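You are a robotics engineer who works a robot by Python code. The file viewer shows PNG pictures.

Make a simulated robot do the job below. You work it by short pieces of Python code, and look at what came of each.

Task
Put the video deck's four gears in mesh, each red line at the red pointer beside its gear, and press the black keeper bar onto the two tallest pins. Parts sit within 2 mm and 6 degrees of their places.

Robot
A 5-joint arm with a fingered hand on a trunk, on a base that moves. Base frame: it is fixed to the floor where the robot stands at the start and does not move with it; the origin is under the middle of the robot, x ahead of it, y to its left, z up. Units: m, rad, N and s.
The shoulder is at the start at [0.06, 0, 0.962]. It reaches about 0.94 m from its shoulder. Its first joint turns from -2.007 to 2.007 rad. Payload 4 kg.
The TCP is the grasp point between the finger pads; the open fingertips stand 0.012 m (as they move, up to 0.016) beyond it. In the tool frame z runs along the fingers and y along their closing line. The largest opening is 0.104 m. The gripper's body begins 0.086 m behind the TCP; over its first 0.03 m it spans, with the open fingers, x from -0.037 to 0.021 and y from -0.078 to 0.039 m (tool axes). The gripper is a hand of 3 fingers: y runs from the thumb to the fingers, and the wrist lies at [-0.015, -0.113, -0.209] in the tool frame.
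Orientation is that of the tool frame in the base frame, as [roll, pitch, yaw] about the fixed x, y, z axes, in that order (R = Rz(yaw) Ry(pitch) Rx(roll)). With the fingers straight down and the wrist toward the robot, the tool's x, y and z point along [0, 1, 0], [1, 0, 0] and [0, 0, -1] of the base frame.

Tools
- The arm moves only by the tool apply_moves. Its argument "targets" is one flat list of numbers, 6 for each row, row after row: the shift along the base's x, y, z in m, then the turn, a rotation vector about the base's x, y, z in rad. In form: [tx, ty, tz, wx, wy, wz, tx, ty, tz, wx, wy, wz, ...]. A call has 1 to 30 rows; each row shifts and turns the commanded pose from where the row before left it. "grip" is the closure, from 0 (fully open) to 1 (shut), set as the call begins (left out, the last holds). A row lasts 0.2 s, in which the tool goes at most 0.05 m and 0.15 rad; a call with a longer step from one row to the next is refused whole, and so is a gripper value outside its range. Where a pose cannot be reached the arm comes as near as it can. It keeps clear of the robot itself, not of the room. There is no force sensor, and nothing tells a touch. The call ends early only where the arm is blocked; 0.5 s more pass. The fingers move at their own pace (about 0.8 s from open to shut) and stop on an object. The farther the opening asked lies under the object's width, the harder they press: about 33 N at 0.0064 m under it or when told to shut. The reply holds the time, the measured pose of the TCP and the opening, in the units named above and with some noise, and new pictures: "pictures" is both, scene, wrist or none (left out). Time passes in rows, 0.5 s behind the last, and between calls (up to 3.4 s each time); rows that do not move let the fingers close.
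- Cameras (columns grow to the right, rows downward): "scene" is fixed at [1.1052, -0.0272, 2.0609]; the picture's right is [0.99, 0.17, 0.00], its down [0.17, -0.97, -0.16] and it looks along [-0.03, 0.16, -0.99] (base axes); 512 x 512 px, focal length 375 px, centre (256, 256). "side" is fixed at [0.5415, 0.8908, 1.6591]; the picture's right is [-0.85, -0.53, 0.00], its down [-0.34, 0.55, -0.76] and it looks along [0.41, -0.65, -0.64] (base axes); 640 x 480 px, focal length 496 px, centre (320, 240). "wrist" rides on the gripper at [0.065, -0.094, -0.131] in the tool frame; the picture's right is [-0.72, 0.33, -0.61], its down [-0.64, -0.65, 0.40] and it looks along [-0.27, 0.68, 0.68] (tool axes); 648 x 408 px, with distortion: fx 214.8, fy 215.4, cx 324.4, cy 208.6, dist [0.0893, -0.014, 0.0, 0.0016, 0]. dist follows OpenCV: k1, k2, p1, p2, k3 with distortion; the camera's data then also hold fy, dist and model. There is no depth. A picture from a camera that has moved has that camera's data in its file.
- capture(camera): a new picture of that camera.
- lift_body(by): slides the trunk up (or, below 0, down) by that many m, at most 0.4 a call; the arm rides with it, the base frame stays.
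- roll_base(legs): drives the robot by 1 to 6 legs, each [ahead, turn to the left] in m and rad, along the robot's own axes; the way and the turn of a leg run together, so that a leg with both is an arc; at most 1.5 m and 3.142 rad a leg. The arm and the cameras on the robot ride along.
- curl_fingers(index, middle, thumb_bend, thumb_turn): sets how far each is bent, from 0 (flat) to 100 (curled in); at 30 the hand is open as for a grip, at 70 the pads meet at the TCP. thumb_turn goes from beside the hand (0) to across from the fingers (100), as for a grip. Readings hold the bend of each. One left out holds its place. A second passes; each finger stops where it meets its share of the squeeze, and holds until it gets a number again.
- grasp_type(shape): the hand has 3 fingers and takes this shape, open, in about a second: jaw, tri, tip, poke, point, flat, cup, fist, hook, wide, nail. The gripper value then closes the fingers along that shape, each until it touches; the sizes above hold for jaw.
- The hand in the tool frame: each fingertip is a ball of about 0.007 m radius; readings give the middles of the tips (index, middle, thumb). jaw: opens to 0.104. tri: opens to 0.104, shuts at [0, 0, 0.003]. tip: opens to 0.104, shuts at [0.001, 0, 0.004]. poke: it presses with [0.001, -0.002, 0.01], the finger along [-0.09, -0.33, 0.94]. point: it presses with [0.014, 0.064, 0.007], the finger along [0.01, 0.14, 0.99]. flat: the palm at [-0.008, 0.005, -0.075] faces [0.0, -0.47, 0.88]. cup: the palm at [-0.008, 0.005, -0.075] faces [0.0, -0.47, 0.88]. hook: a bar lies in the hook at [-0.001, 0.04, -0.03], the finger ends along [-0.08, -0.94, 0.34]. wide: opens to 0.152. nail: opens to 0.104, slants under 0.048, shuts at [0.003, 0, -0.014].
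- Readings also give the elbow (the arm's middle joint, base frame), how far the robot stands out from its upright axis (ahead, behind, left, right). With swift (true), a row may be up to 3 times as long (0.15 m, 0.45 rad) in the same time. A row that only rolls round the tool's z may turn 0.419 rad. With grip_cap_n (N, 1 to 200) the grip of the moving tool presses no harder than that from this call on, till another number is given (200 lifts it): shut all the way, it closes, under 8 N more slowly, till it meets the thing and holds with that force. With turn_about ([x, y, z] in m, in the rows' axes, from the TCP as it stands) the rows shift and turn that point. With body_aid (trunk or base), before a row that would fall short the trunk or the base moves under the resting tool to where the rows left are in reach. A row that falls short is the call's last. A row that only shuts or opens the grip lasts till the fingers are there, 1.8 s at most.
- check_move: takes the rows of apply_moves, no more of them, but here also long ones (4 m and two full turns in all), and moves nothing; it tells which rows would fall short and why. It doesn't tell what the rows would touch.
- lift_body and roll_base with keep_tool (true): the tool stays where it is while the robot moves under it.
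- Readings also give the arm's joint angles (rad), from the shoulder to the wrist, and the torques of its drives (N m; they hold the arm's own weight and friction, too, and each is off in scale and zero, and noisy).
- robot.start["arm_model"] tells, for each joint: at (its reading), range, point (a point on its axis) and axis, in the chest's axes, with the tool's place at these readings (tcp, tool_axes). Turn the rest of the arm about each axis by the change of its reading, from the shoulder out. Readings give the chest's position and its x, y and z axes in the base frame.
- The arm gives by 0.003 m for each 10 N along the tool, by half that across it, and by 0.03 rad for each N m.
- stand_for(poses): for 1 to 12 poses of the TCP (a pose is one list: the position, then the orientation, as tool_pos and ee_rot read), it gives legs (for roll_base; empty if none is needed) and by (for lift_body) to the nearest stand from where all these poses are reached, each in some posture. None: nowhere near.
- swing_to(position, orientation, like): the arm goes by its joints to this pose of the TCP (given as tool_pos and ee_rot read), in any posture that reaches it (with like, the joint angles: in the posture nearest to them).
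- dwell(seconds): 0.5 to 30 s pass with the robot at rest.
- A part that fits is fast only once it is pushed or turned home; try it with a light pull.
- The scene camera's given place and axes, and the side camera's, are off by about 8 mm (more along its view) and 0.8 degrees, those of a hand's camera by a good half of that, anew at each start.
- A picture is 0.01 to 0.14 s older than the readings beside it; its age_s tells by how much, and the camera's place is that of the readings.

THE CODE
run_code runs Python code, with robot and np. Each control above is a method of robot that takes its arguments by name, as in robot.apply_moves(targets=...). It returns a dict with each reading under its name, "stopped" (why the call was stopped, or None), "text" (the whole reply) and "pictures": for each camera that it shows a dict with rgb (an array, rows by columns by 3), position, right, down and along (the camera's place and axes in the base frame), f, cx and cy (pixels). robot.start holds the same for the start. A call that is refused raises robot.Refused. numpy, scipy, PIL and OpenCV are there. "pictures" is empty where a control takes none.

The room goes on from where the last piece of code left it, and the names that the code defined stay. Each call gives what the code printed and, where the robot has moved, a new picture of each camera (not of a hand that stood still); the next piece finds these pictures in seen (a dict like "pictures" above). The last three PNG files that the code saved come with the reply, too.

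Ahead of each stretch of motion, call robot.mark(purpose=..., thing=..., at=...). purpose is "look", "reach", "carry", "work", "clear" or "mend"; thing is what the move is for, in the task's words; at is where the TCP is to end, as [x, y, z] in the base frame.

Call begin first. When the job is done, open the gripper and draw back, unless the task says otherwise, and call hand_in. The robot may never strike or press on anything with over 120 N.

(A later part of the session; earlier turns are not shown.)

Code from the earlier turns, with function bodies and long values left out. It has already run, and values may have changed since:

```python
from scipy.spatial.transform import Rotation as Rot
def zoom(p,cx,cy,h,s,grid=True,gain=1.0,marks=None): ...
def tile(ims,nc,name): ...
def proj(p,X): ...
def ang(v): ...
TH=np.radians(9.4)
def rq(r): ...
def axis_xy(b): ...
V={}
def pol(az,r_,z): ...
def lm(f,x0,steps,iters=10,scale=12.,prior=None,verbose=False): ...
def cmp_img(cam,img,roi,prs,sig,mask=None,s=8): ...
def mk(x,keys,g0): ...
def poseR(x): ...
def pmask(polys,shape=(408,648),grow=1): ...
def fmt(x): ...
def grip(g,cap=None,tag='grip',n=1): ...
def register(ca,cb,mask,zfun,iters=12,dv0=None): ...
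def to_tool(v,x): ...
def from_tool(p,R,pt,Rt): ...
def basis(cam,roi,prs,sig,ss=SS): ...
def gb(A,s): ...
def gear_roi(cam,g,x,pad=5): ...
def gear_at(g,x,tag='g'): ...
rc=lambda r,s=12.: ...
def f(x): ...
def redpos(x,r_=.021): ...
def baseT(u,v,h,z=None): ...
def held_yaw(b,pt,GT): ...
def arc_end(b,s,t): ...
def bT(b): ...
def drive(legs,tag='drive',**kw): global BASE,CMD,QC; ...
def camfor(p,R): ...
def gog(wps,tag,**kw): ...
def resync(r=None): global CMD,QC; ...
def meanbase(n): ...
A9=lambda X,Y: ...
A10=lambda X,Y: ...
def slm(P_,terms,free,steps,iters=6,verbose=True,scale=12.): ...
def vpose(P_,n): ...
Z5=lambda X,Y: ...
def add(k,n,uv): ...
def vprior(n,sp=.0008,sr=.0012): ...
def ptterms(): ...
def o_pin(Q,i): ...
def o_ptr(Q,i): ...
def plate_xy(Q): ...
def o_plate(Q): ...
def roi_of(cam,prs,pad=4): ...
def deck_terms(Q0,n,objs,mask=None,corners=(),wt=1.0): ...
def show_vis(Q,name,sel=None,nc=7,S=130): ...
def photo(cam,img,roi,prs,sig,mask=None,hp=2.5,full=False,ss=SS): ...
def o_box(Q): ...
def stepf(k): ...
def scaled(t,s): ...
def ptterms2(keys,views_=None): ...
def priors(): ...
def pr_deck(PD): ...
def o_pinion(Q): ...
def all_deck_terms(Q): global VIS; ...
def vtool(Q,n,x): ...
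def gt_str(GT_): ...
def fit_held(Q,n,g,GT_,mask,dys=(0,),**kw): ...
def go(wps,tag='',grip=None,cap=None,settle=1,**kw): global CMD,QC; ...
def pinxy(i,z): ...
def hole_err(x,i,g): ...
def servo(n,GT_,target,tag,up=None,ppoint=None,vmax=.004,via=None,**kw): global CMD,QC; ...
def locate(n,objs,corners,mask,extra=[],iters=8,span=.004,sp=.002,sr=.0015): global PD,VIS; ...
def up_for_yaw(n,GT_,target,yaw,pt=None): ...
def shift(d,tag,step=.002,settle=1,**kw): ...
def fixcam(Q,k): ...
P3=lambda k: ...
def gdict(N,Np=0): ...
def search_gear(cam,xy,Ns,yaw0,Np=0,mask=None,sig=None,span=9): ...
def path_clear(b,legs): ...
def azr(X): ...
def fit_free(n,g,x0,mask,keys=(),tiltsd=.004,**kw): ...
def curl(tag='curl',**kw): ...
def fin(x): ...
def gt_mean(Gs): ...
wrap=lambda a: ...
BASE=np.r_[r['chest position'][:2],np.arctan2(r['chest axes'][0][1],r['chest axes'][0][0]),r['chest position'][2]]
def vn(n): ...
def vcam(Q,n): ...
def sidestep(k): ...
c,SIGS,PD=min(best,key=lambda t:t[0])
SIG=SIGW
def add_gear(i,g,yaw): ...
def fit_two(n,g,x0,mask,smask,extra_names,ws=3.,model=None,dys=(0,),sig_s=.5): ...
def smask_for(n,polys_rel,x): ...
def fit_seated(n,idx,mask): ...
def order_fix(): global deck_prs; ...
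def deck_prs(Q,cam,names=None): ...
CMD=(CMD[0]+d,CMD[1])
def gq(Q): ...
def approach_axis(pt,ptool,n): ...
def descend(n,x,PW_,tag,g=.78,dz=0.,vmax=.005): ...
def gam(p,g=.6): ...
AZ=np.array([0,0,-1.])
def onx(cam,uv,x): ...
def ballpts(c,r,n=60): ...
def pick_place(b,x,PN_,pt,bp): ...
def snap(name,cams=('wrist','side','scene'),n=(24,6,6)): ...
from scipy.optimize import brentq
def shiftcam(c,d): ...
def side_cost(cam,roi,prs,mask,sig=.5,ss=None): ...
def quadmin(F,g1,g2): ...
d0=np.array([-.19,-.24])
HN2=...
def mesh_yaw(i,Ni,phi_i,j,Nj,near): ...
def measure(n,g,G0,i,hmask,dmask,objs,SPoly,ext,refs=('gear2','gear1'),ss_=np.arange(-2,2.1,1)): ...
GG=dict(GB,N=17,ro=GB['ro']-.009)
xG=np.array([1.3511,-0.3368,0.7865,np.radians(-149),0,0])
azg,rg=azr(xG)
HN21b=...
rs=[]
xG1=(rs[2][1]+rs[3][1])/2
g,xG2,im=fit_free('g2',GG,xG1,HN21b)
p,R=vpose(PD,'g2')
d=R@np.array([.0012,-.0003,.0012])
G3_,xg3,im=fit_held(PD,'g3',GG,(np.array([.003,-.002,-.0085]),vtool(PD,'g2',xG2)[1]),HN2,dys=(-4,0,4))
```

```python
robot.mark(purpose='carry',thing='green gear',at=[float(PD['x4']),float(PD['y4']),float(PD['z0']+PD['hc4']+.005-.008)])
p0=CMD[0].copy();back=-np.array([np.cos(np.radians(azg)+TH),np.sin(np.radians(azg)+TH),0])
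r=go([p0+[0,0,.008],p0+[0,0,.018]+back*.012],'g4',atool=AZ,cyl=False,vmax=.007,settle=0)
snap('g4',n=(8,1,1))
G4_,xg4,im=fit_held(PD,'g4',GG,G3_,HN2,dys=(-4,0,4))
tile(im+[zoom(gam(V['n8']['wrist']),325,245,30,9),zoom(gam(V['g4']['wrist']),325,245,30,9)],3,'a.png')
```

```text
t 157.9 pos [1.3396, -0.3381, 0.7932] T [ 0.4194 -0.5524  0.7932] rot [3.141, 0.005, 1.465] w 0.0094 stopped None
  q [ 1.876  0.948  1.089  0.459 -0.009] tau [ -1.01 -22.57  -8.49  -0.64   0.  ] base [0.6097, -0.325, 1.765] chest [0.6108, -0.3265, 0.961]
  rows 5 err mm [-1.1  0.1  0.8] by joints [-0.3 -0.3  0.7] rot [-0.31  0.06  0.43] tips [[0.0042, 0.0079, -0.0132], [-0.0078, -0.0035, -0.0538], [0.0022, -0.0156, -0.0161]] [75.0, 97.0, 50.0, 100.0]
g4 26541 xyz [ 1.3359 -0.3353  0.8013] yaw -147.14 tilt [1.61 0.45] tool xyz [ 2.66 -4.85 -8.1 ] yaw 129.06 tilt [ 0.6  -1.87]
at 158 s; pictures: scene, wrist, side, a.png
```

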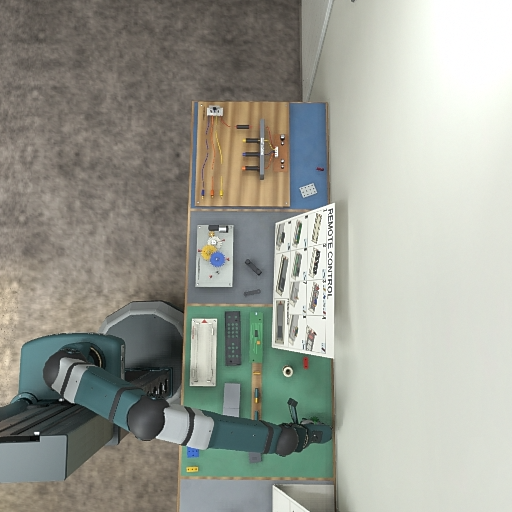

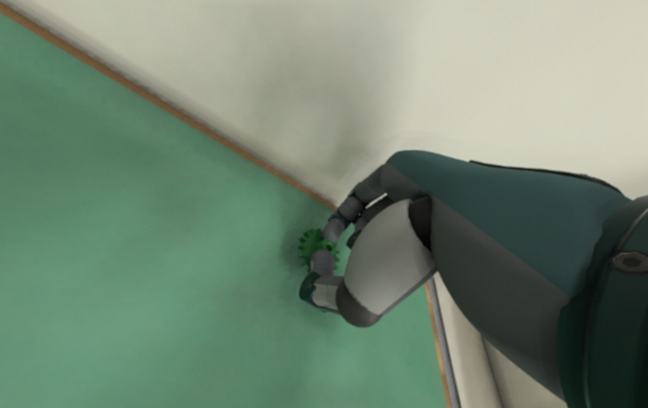

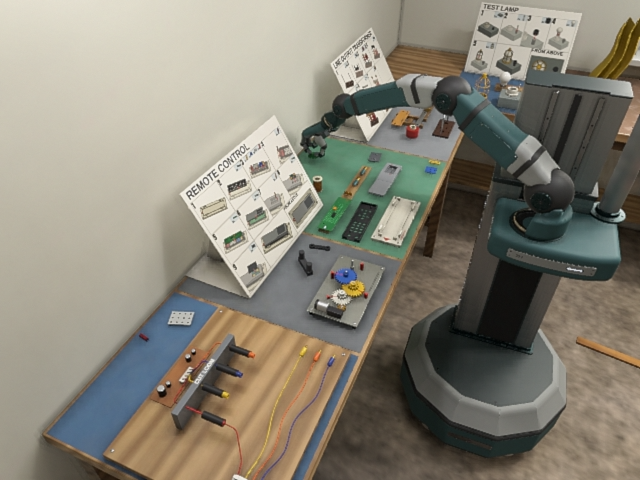

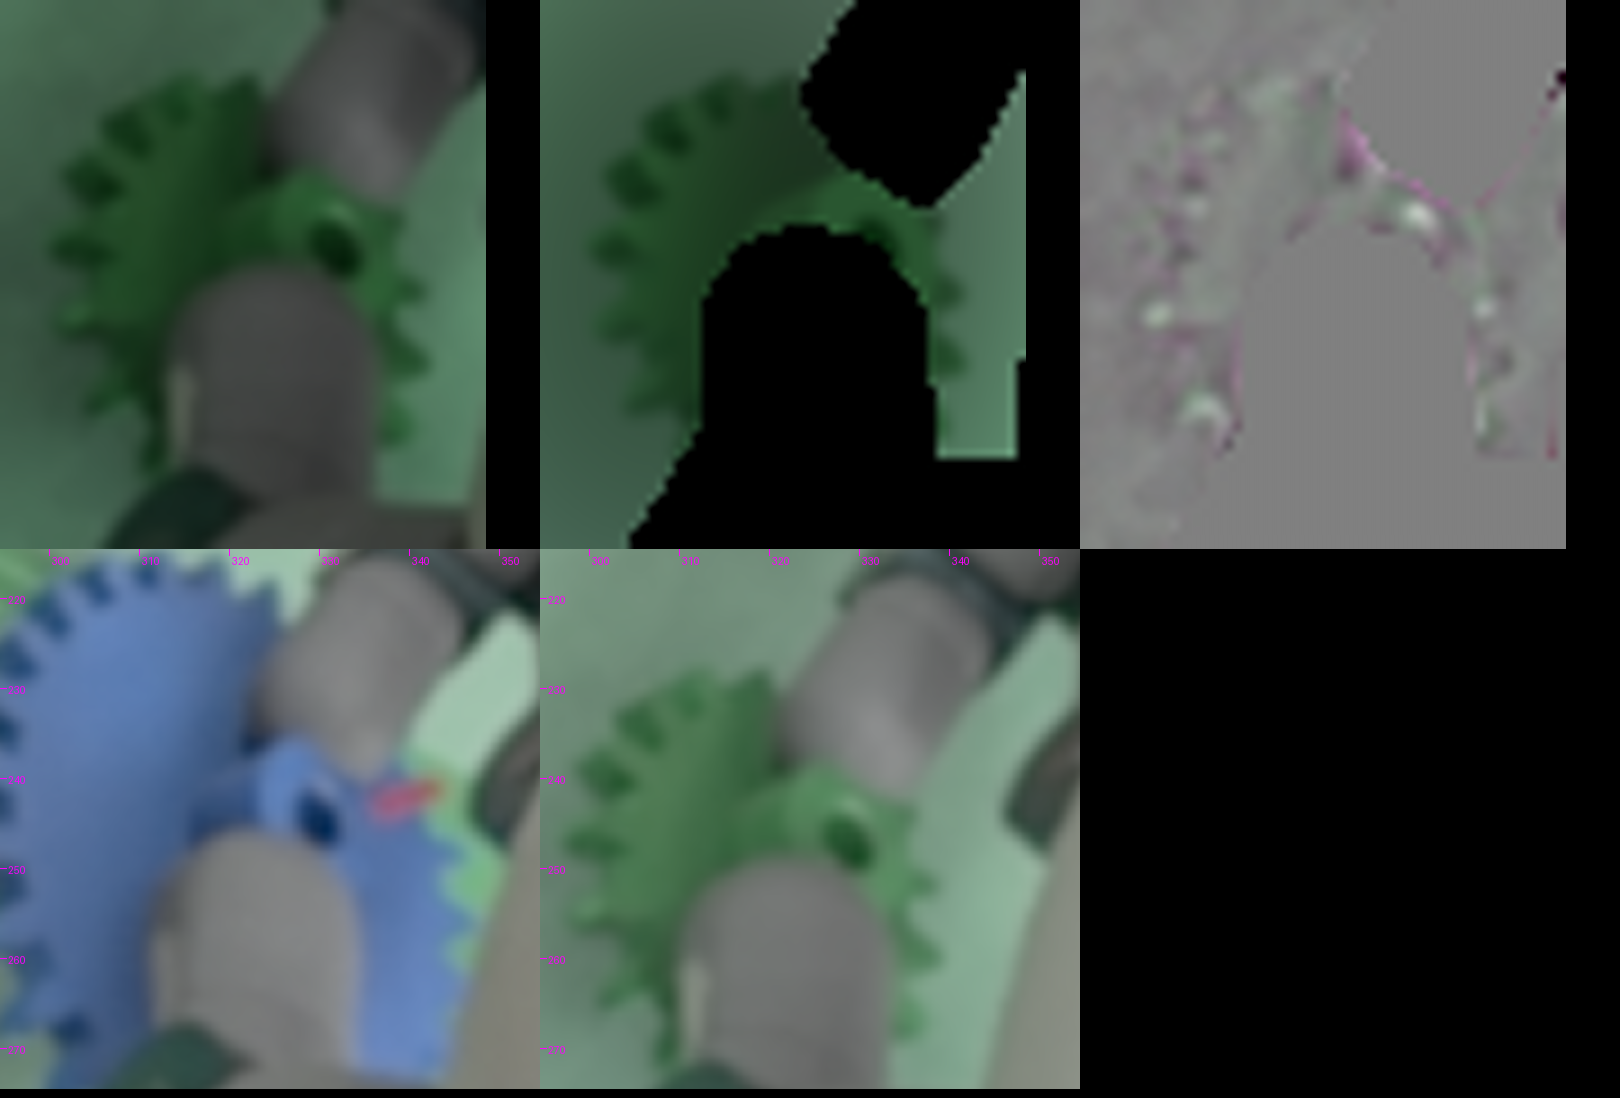

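```python
GT=G4_
Y4=mesh_yaw(3,26,np.degrees(PD['ga3']),4,17,-140);print('ideal green',Y4)
tgt4=pinxy(4,PD['z0']+PD['hc4']+.005)
def stand4(t=0.):
    s=brentq(lambda s:wrap(held_yaw(arc_end(BASE,s,t),tgt4,GT)[0]-Y4),.15,.5);return s,arc_end(BASE,s,t)
s,b=stand4();c=axis_xy(b);d=tgt4[:2]-c;az1=ang(d)-np.degrees(TH);r1=np.linalg.norm(d);print(s,bT(b),az1,r1,np.degrees(held_yaw(b,tgt4,GT)[1]))
r=gog([pol(azg,.68,.825),pol(az1-2,.50,.856),pol(az1,r1,.858)],'g5',vmax=.042,settle=0)
snap('g5',n=(8,1,1))
HNG=pmask([[(311,256),(315,250),(321,248),(328,250),(333,257),(334,275),(350,275),(350,330),(290,320),(301,286),(311,272)],[(320,233),(325,238),(333,243),(337,240),(346,224),(360,190),(335,205),(327,222)],[(347,243),(349,232),(380,220),(380,290),(344,290),(347,255)]],grow=1)
G5_,xg5,im=fit_held(PD,'g5',GG,GT,HNG,dys=(-3,0,3))
tile(im+[zoom(gam(V['g4']['wrist']),325,245,30,9),zoom(gam(V['g5']['wrist']),325,245,30,9)],3,'a.png')
```

```text
ideal green -140.75645472562277
0.3593852391222158 [-0.3072 -0.0626 91.4829] -9.471405646359482 0.4191724196739507 [103.1282   7.2831 138.8575  -3.7918  -3.0578]
t 160.4 pos [1.0221, -0.2693, 0.8523] T [ 0.1174 -0.4326  0.8523] rot [3.129, 0.035, 1.58] w 0.0076 stopped None
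  q [ 1.798  0.023  2.391  0.068 -0.058] tau [-1.14 -8.34 -7.19 -0.73  0.06] base [0.6097, -0.325, 1.765] chest [0.6107, -0.3265, 0.961]
  rows 10 err mm [-1.3  1.7  2.3] by joints [0.7 0.6 1.2] rot [-0.17 -0.13  0.32] tips [[0.0042, 0.0079, -0.0132], [-0.0075, -0.0034, -0.0562], [0.0027, -0.0168, -0.0148]] [75.0, 99.0, 50.0, 100.0]
g5 160643 xyz [ 1.0194 -0.267   0.8584] yaw -143.04 tilt [2.9  1.64] tool xyz [ 3.18 -4.54 -7.36] yaw 126.46 tilt [ 2.34 -4.96]
at 160 s; pictures: scene, wrist, side, a.png
```

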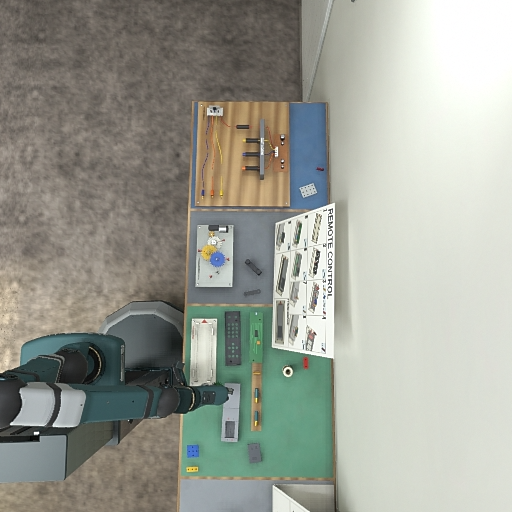

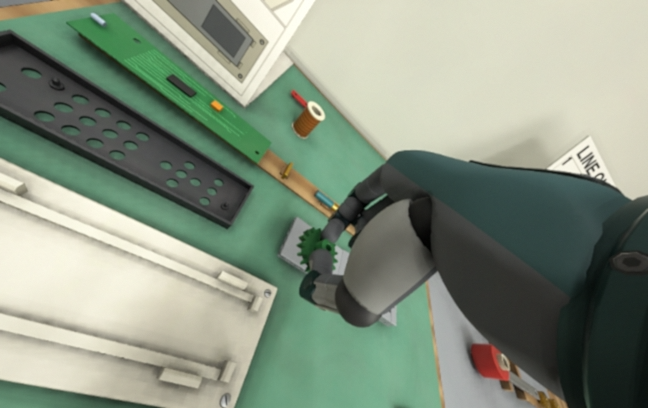

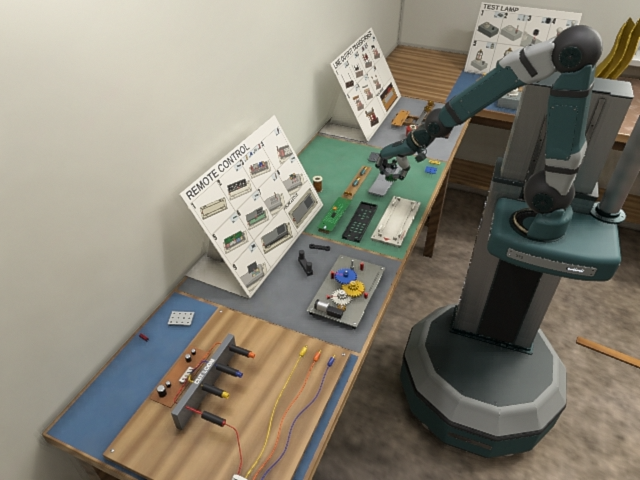

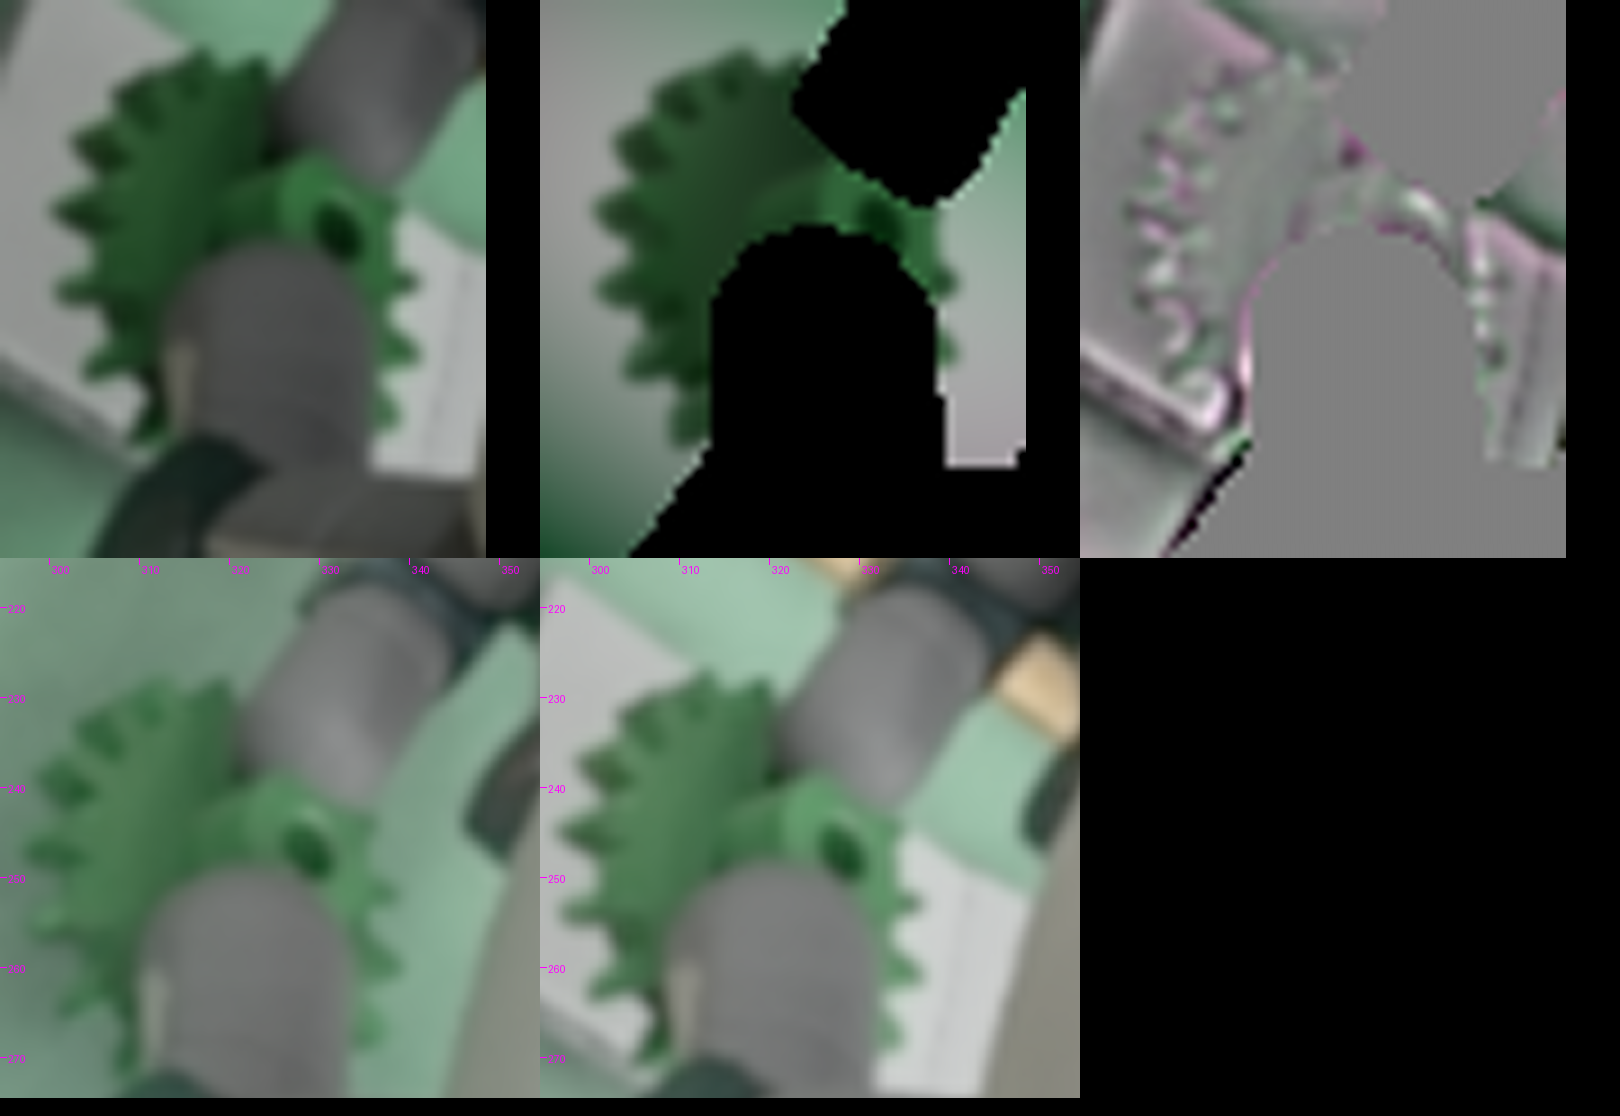

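```python
GT=gt_mean([G5_,G5_,G5_,(G4_[0],G5_[1]@Rot.from_rotvec([0,0,0]).as_matrix())])
xx=from_tool(np.zeros(3),np.diag([1,-1,-1.]),*G5_);xx[5]=np.radians(-4.3);GT=(G5_[0],np.diag([1,-1,-1.])@poseR(xx));print(gt_str(GT))
s,b=stand4();print(s,bT(b),np.degrees(held_yaw(b,tgt4,GT)[1]))
r=drive([(s,0)])
print('yaw here',held_yaw(BASE,tgt4,GT)[0])
ztip4=PD['z0']+PD['ht4']
r=gog([pinxy(4,ztip4+.005+.006)],'g6',vmax=.009,cyl=False,settle=0)
snap('g6',n=(16,12,2))
cs=proj(vcam(PD,'side:g6'),from_tool(*vpose(PD,'g6'),*GT)[:3])[0];print(cs)
tile([zoom(gam(V['g5']['wrist']),325,245,30,9),zoom(gam(V['g6']['wrist']),325,245,30,9),zoom(gam(V['g6']['side'],.8),cs[0],cs[1],18,15,marks=[cs])],3,'a.png')
```

```text
tool xyz [ 3.18 -4.54 -7.36] yaw 126.46 tilt [ 2.34 -4.3 ]
0.3633065517277636 [-0.3073 -0.0587 91.4829] [103.4029   6.9579 139.903   -6.4164  -6.7496]
t 162.8 pos [0.9546, 0.0841, 0.8516] T [ 0.1085 -0.0729  0.8516] rot [3.131, 0.034, 1.584] w 0.0084 stopped None
  q [ 1.798  0.024  2.389  0.072 -0.058] tau [-1.55 -8.34 -7.13 -0.71  0.07] base [0.5406, 0.0266, 1.766] chest [0.5424, 0.0255, 0.9622]
  expected [-0.3073 -0.0587 91.4829] chest [-0.3077 -0.0634 91.7627] from tool [-0.3086 -0.0627 91.7418] [] [[0.0042, 0.0079, -0.0132], [-0.0082, -0.0028, -0.0539], [0.002, -0.0166, -0.015]]
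yaw here -140.0980757415164
t 163.6 pos [0.9556, 0.0826, 0.8398] T [ 0.1093 -0.0746  0.8398] rot [3.096, 0.077, 1.634] w 0.0084 stopped None
  q [ 1.796  0.049  2.421 -0.021 -0.122] tau [-0.61 -9.   -6.91 -0.77  0.02] base [0.5407, 0.0264, 1.766] chest [0.5425, 0.0258, 0.9622]
  rows 2 err mm [-0.   1.2  0.4] by joints [1.1 0.7 0.9] rot [-0.16 -0.12  0.31] tips [[0.0042, 0.0079, -0.0132], [-0.0082, -0.0028, -0.0539], [0.002, -0.0166, -0.015]] [75.0, 97.0, 50.0, 100.0]
[351.9806 255.9043]
at 164 s; pictures: scene, wrist, side, a.png
```

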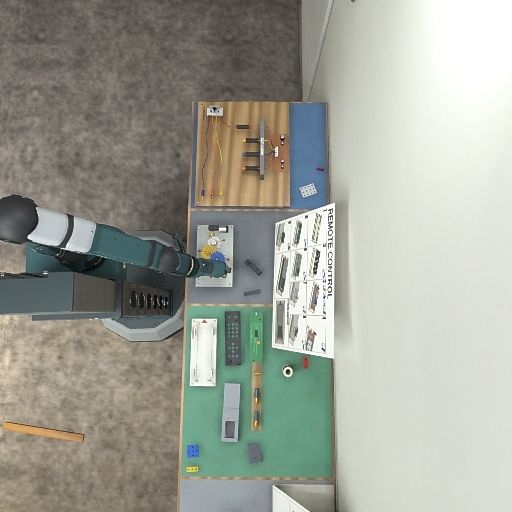

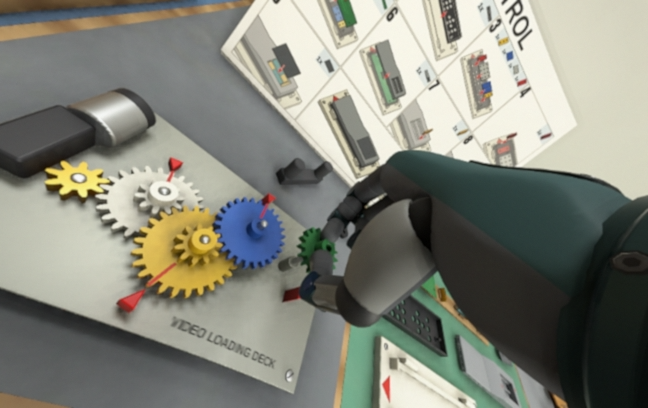

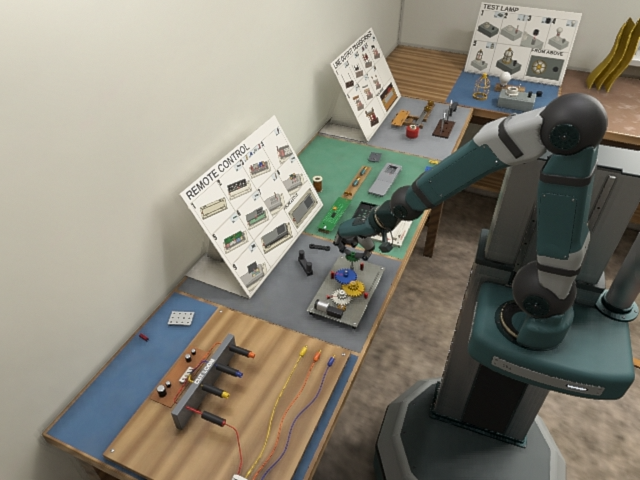

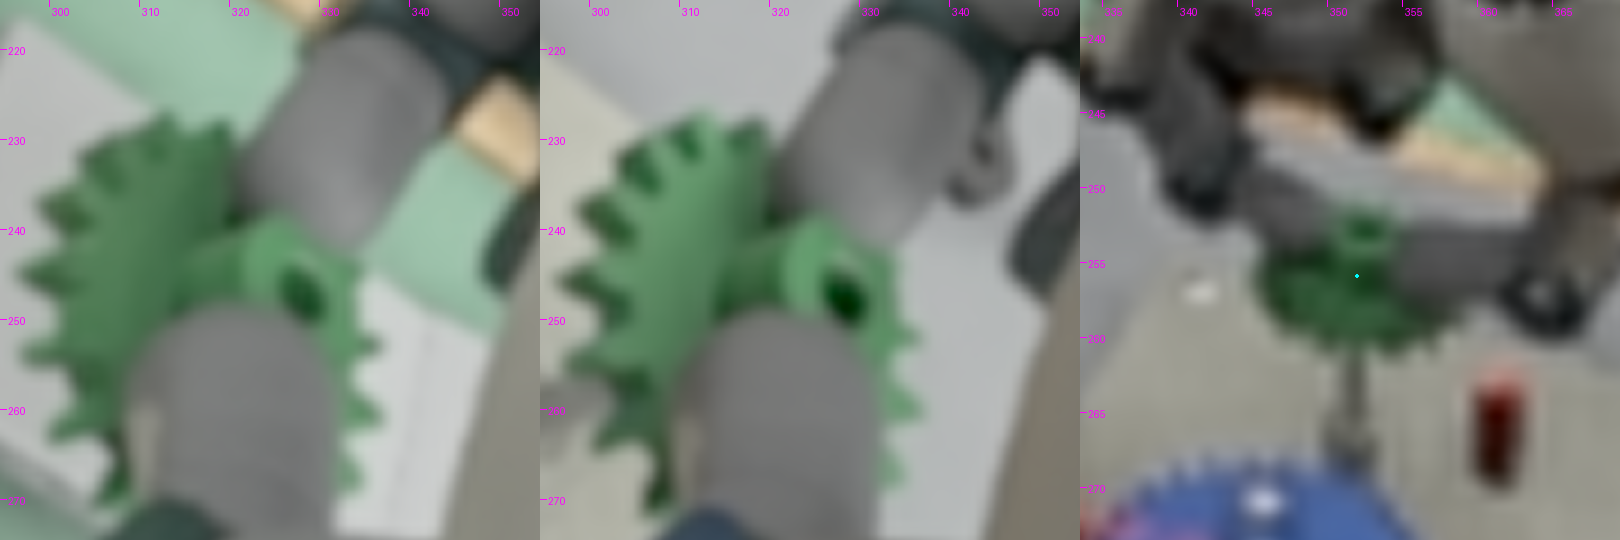

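```python
HANDG4=pmask([[(296,245),(298,236),(304,229),(313,226),(321,227),(328,215),(335,205),(356,182),(400,148),(648,148),(648,408),(520,408),(430,285),(380,325),(360,329),(340,315),(312,310),(299,295),(301,283),(304,272),(299,262)]],grow=2)
SPG=[[(-22,-25),(-22,0),(-9,-2.5),(-5,-1),(-2,-1.5),(-1.5,-4),(-3,-6),(-7,-9),(-9,-25)],[(2,-1),(2.5,-4),(9,-4.5),(12,-25),(25,-25),(25,6),(10,5),(7,3),(3,2)],[(-9,-25),(-8,-6),(12,-5),(12,-25)]]
OB4=['gear1','gear2','gear3','ptr1','ptr2','ptr3','pin4','ptr4','pinion','box'];ext4=['gear2','gear3','pin4','ptr4']
HNG=pmask([[(309,257),(313,251),(320,248.5),(327,251),(332,258),(333,275),(350,275),(350,330),(290,320),(301,284),(309,270)],[(320,233),(325,238),(333,243),(337,240),(345,226),(360,190),(335,205),(327,222)],[(346,243),(349,232),(380,220),(380,290),(343,290),(347,255)],[(338,228),(347,226),(348,238),(338,239)]],grow=1)
_locate=locate
def locate(n,objs,corners,mask,**kw): return _locate(n,objs,CORN if 'CORN' in globals() else corners,mask,**kw)
print([proj(vcam(PD,'g6'),np.r_[c,PD['z0']])[0].round(0) for c in plate_xy(PD)])
CORN=(0,0.5,1.4,1.6,3.5,3.7)
G6g,xg6,im=measure('g6',GG,GT,4,HNG,HANDG4,OB4,SPG,ext4,ss_=np.arange(-3,3.1,1))
tile(im,3,'a.png');show_vis(PD,'b.png',nc=6)
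fit_seated('g6',[1,2,3],HANDG4);print(mesh_yaw(3,26,np.degrees(PD['ga3']),4,17,-140))
```

```text
[array([294., 396.]), array([331., 249.]), array([127.,  89.]), array([-185.,  212.])]
g6 cam corr [-0.83 -0.97  1.11  4.6   3.12 -0.65] 5957168
  depth by wrist, side [0.72 0.3 ] [69283, 64380, 59948, 58325, 57924, 58972, 62261] [12913, 11034, 9916, 9927, 10387, 11116, 11345]
  xyz [0.951  0.0844 0.8479] yaw -136.88 tilt [ 2.3  -0.81] | tool xyz [ 3.04 -4.35 -6.98] yaw 129.33 tilt [ 1.33 -6.43] | hole [ 0.5  -0.25] 7.64
gear 1 off pin mm [ 0.15 -0.2   0.04] line-pointer deg -0.22 tilt [-0.19  0.46]
gear 2 off pin mm [-0.04  0.16 -0.05] line-pointer deg -0.79 tilt [-0.19  0.41]
gear 3 off pin mm [-0.2   0.35  1.02] line-pointer deg 0.29 tilt [0.25 0.26]
-140.54076778601018
at 164 s; pictures: a.png, b.png
```

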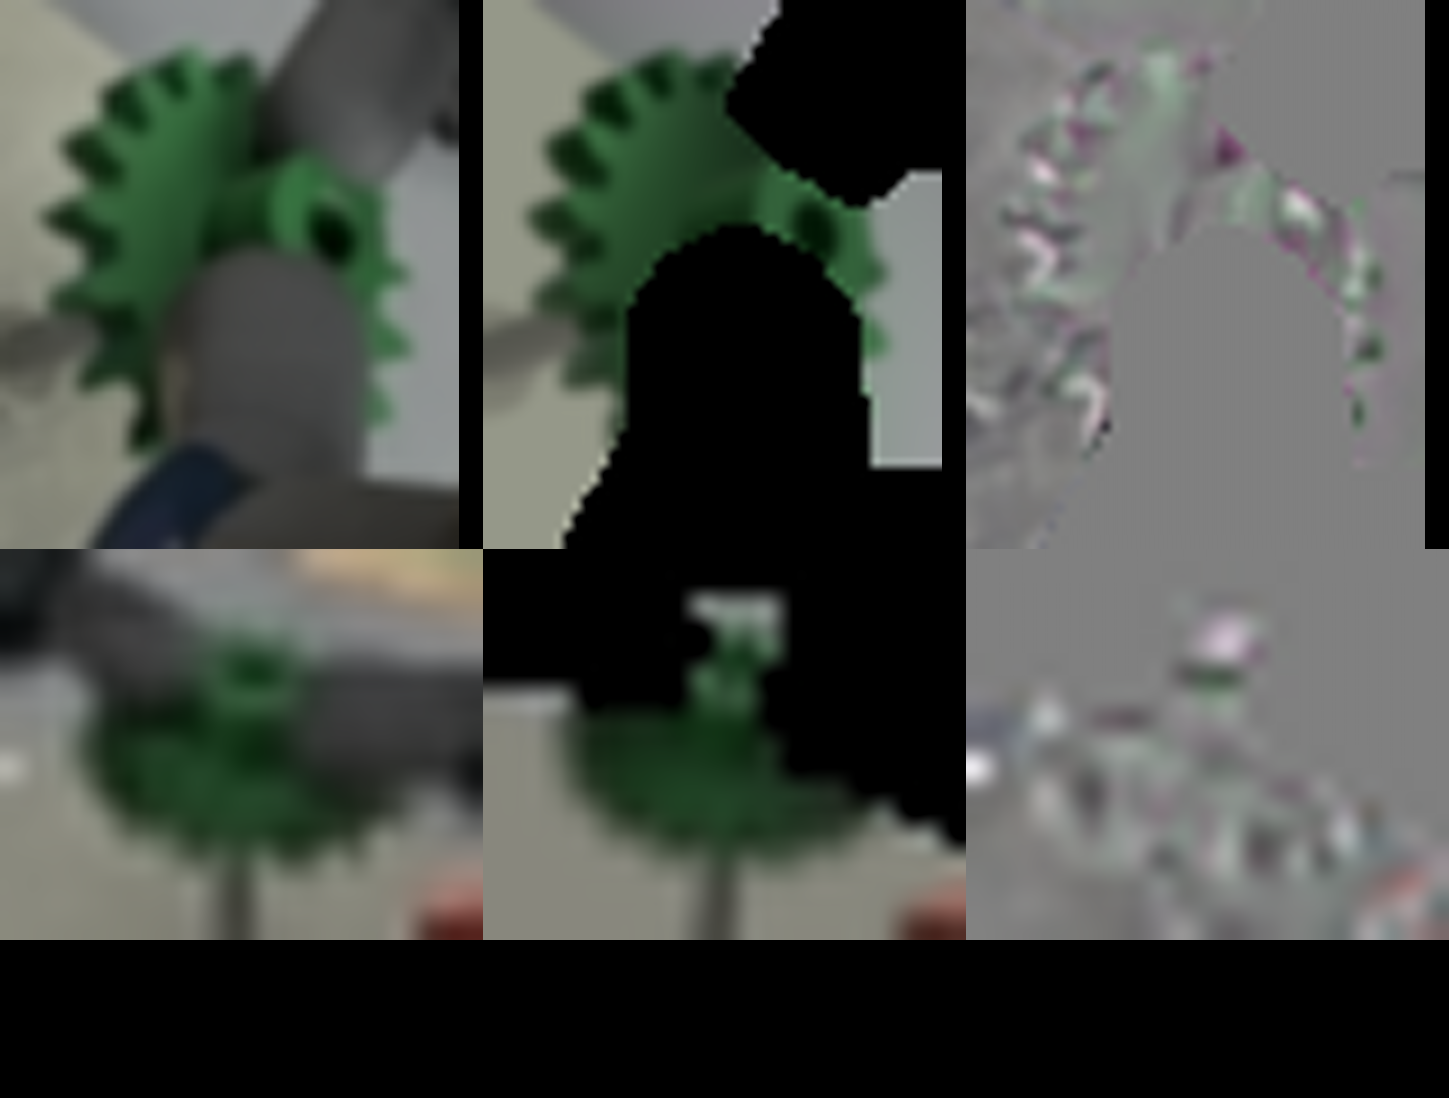

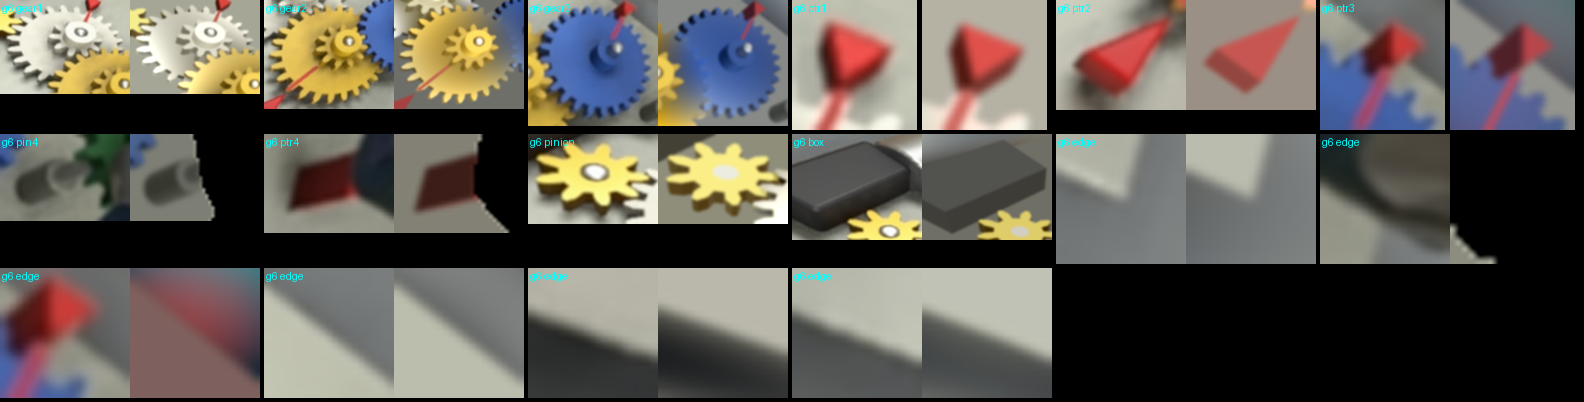

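```python
keys=['h3','rh','ro','td','wp','wt']
def fshape(z):
    g=mk(z[6:],keys,GG);o=[]
    for n,k in(('g1',0),('g2',3)):
        cm=vcam(PD,n);xx=np.r_[z[k],z[k+1],ZG[n],z[k+2],0,0];o.append(photo(cm,cm['f32'],ROI[n],gear_at(g,xx),SIG,HN21b,ss=12))
    return np.concatenate(o)
ROI={'g1':gear_roi(vcam(PD,'g1'),GG,xG1),'g2':gear_roi(vcam(PD,'g2'),GG,xG2)}
for zz in(.7852,.7862):
    ZG={'g1':zz+.0006,'g2':zz}
    def onray(n,x,z_): c=vcam(PD,n)['position'];d=x[:3]-c;return (c+d*(z_-c[2])/d[2])[:2]
    z,c,sd=lm(fshape,np.r_[onray('g1',xG1,ZG['g1']),xG1[3],onray('g2',xG2,ZG['g2']),xG2[3],[GG[k] for k in keys]],np.r_[2e-4,2e-4,.01,2e-4,2e-4,.01,[2e-4]*6],iters=10)
    print(zz,round(c),dict(zip(keys,(z[6:]*1e3).round(2))),np.degrees(z[[2,5]]))
def joint(n,g,x0,hmask,SPoly,ext,ws=2.,iters=10):
    cw=vcam(PD,n);csd=shiftcam(vcam(PD,'side:'+n),d0);ew=deck_prs(PD,cw,ext);es=deck_prs(PD,csd,ext)
    rw=roi_of(cw,gear_at(g,x0),4);rs_=roi_of(csd,gear_at(g,x0),2);sm=smask_for(n,SPoly,x0)
    f=lambda x:np.r_[photo(cw,cw['f32'],rw,ew+gear_at(g,x),SIG,hmask,ss=12),ws*photo(csd,csd['f32'],rs_,es+gear_at(g,x),.5,sm,ss=18)]
    x,c,sd=lm(f,x0,np.r_[[3e-4]*3,.012,.02,.02],iters=iters);he=hole_err(x,4,g);print(round(c),fmt(x),'|',gt_str(vtool(PD,n,x)),he[0].round(2),round(he[1],2))
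    return x,cmp_img(cw,cw['f32'],rw,ew+gear_at(g,x),SIG,hmask,s=int(500/(rw[2]-rw[0])))+cmp_img(csd,csd['f32'],rs_,es+gear_at(g,x),.5,sm,s=int(500/(rs_[2]-rs_[0])))
SPG=[[(-22,-25),(-22,0),(-9,-2.5),(-5,-1.5),(-2.6,-2),(-2.2,-4),(-4,-6.5),(-7,-9),(-9,-25)],[(2.8,-1),(3,-4),(9,-4.5),(12,-25),(25,-25),(25,6),(10,5),(7,2.5),(3.4,1.6)],[(-9,-25),(-8,-8),(12,-7),(12,-25)]]
for dt in(-2,0,2):
    x0=xg6.copy();x0[4]+=np.radians(dt);xj,im=joint('g6',GG,x0,HNG,SPG,ext4)
tile(im,3,'a.png')
```

```text
0.7852 54898 {'h3': np.float64(13.79), 'rh': np.float64(6.56), 'ro': np.float64(18.54), 'td': np.float64(3.77), 'wp': np.float64(3.16), 'wt': np.float64(1.29)} [-149.6988 -149.573 ]
0.7862 54968 {'h3': np.float64(13.71), 'rh': np.float64(6.51), 'ro': np.float64(18.43), 'td': np.float64(3.75), 'wp': np.float64(3.16), 'wt': np.float64(1.25)} [-149.6792 -149.6592]
97858 xyz [0.9508 0.0845 0.848 ] yaw -136.91 tilt [ 2.46 -0.8 ] | tool xyz [ 3.14 -4.5  -7.11] yaw 129.30 tilt [ 1.33 -6.59] [ 0.33 -0.14] 7.76
97744 xyz [0.9509 0.0844 0.848 ] yaw -136.91 tilt [ 2.46 -0.83] | tool xyz [ 3.11 -4.47 -7.07] yaw 129.30 tilt [ 1.3  -6.59] [ 0.37 -0.17] 7.72
97748 xyz [0.9509 0.0844 0.848 ] yaw -136.90 tilt [ 2.57 -0.8 ] | tool xyz [ 3.12 -4.48 -7.06] yaw 129.31 tilt [ 1.32 -6.7 ] [ 0.36 -0.15] 7.7
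at 164 s; pictures: a.png
```

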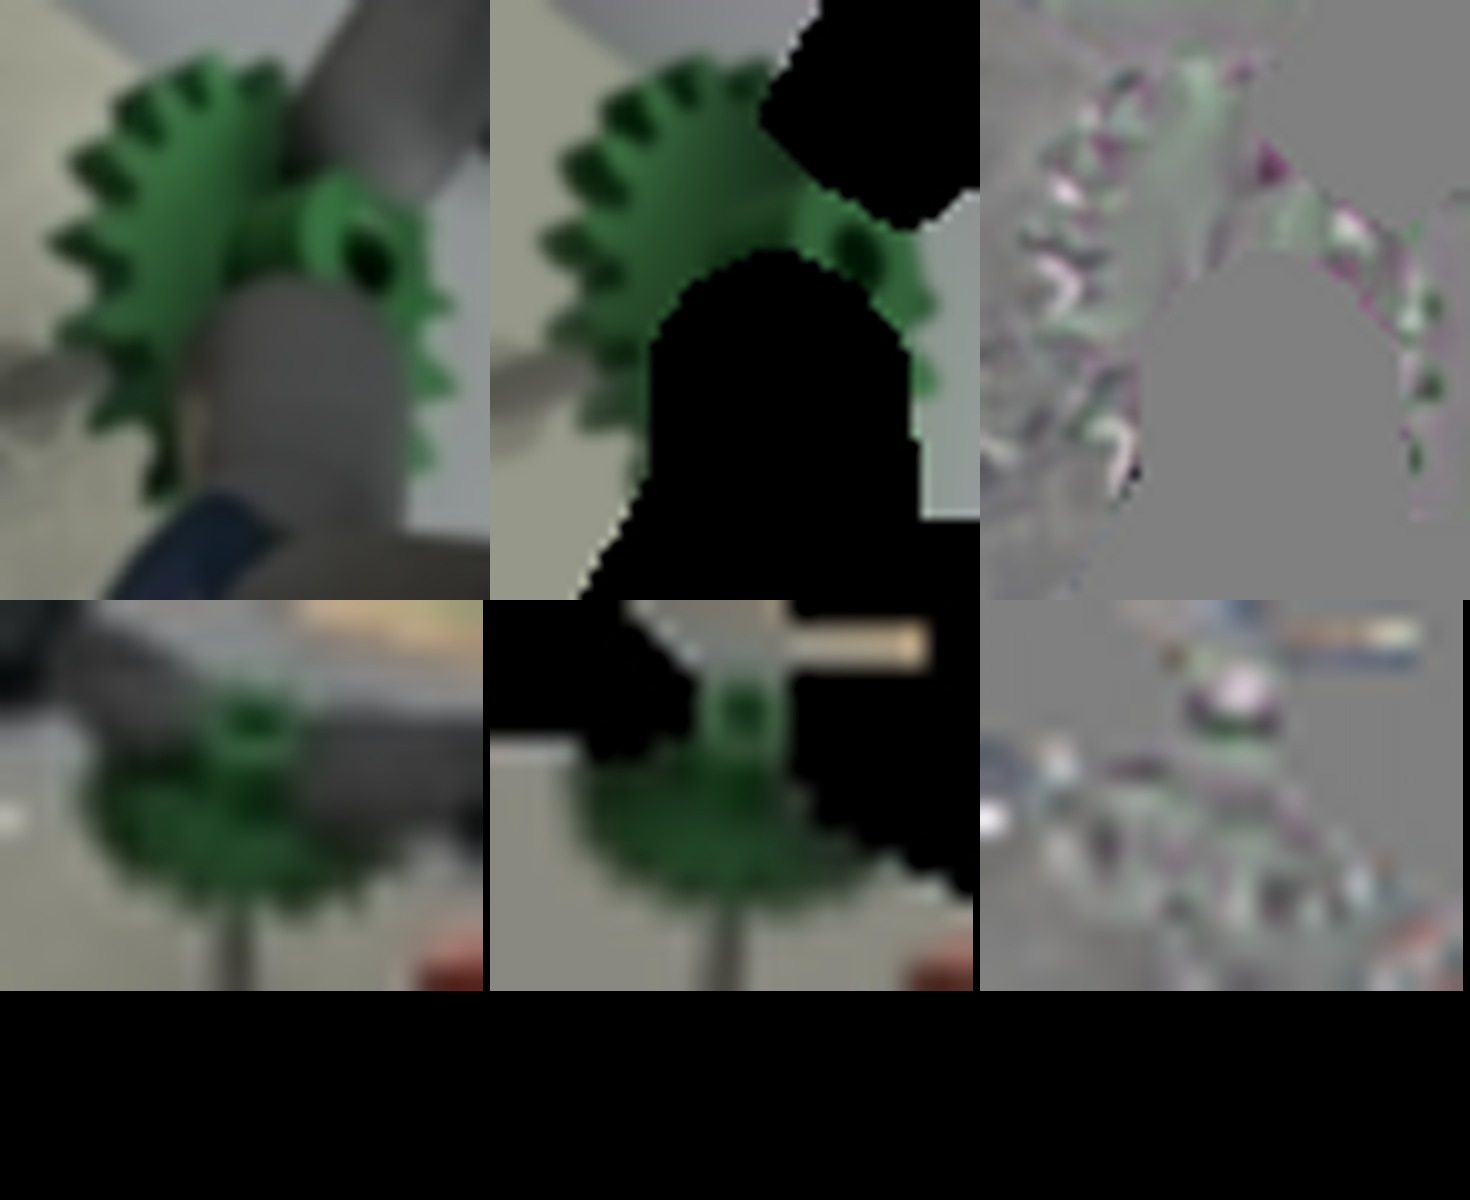

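```python
GT=vtool(PD,'g6',xj);PB=GT[0]-GT[1]@[0,0,.005]
Y4=-140.5
tg=pinxy(4,ztip4+.0012)
u=up_for_yaw('g6',GT,tg,Y4,pt=PB)
r=servo('g6',GT,tg,'g7',up=u,ppoint=PB,vmax=.003,settle=0)
snap('g7',n=(16,12,2))
G7g,xg7,im=measure('g7',GG,GT,4,HNG,HANDG4,OB4,SPG,ext4)
xj,im=joint('g7',GG,xg7,HNG,SPG,ext4)
tile(im,3,'a.png')
```

```text
tilt needed 5.16
  offset seen-commanded mm [ 0.21 -0.29  1.99] deg [0.11 0.06 0.27] yaw will be -140.61
t 164.7 pos [0.9553, 0.0817, 0.8327] T [ 0.1088 -0.0754  0.8327] rot [3.119, 0.033, 1.577] w 0.0084 stopped None
  q [ 1.803  0.068  2.414 -0.009 -0.052] tau [-0.47 -8.77 -6.84 -0.64 -0.03] base [0.5407, 0.0264, 1.766] chest [0.5424, 0.0258, 0.9622]
  rows 3 err mm [0.3 0.4 0.1] by joints [0.8 0.4 1.2] rot [-0.2   0.16  0.34] tips [[0.0042, 0.0079, -0.0132], [-0.0082, -0.0028, -0.0539], [0.002, -0.0166, -0.015]] [75.0, 97.0, 50.0, 100.0]
g7 cam corr [-2.06 -0.76  0.02  1.94  0.01  2.35] 6078844
  depth by wrist, side [0.55 0.35] [66283, 63342, 61710, 61293, 63094] [17392, 15896, 15029, 15487, 16171]
  xyz [0.9494 0.0841 0.8404] yaw -140.30 tilt [4.82 0.1 ] | tool xyz [ 2.96 -4.21 -6.77] yaw 129.29 tilt [ 1.32 -6.57] | hole [-1.24 -0.3 ] 0.18
100087 xyz [0.9492 0.0842 0.8406] yaw -140.36 tilt [5.01 0.07] | tool xyz [ 3.05 -4.36 -6.91] yaw 129.23 tilt [ 1.29 -6.75] [-1.4  -0.19] 0.31
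at 165 s; pictures: scene, wrist, side, a.png
```

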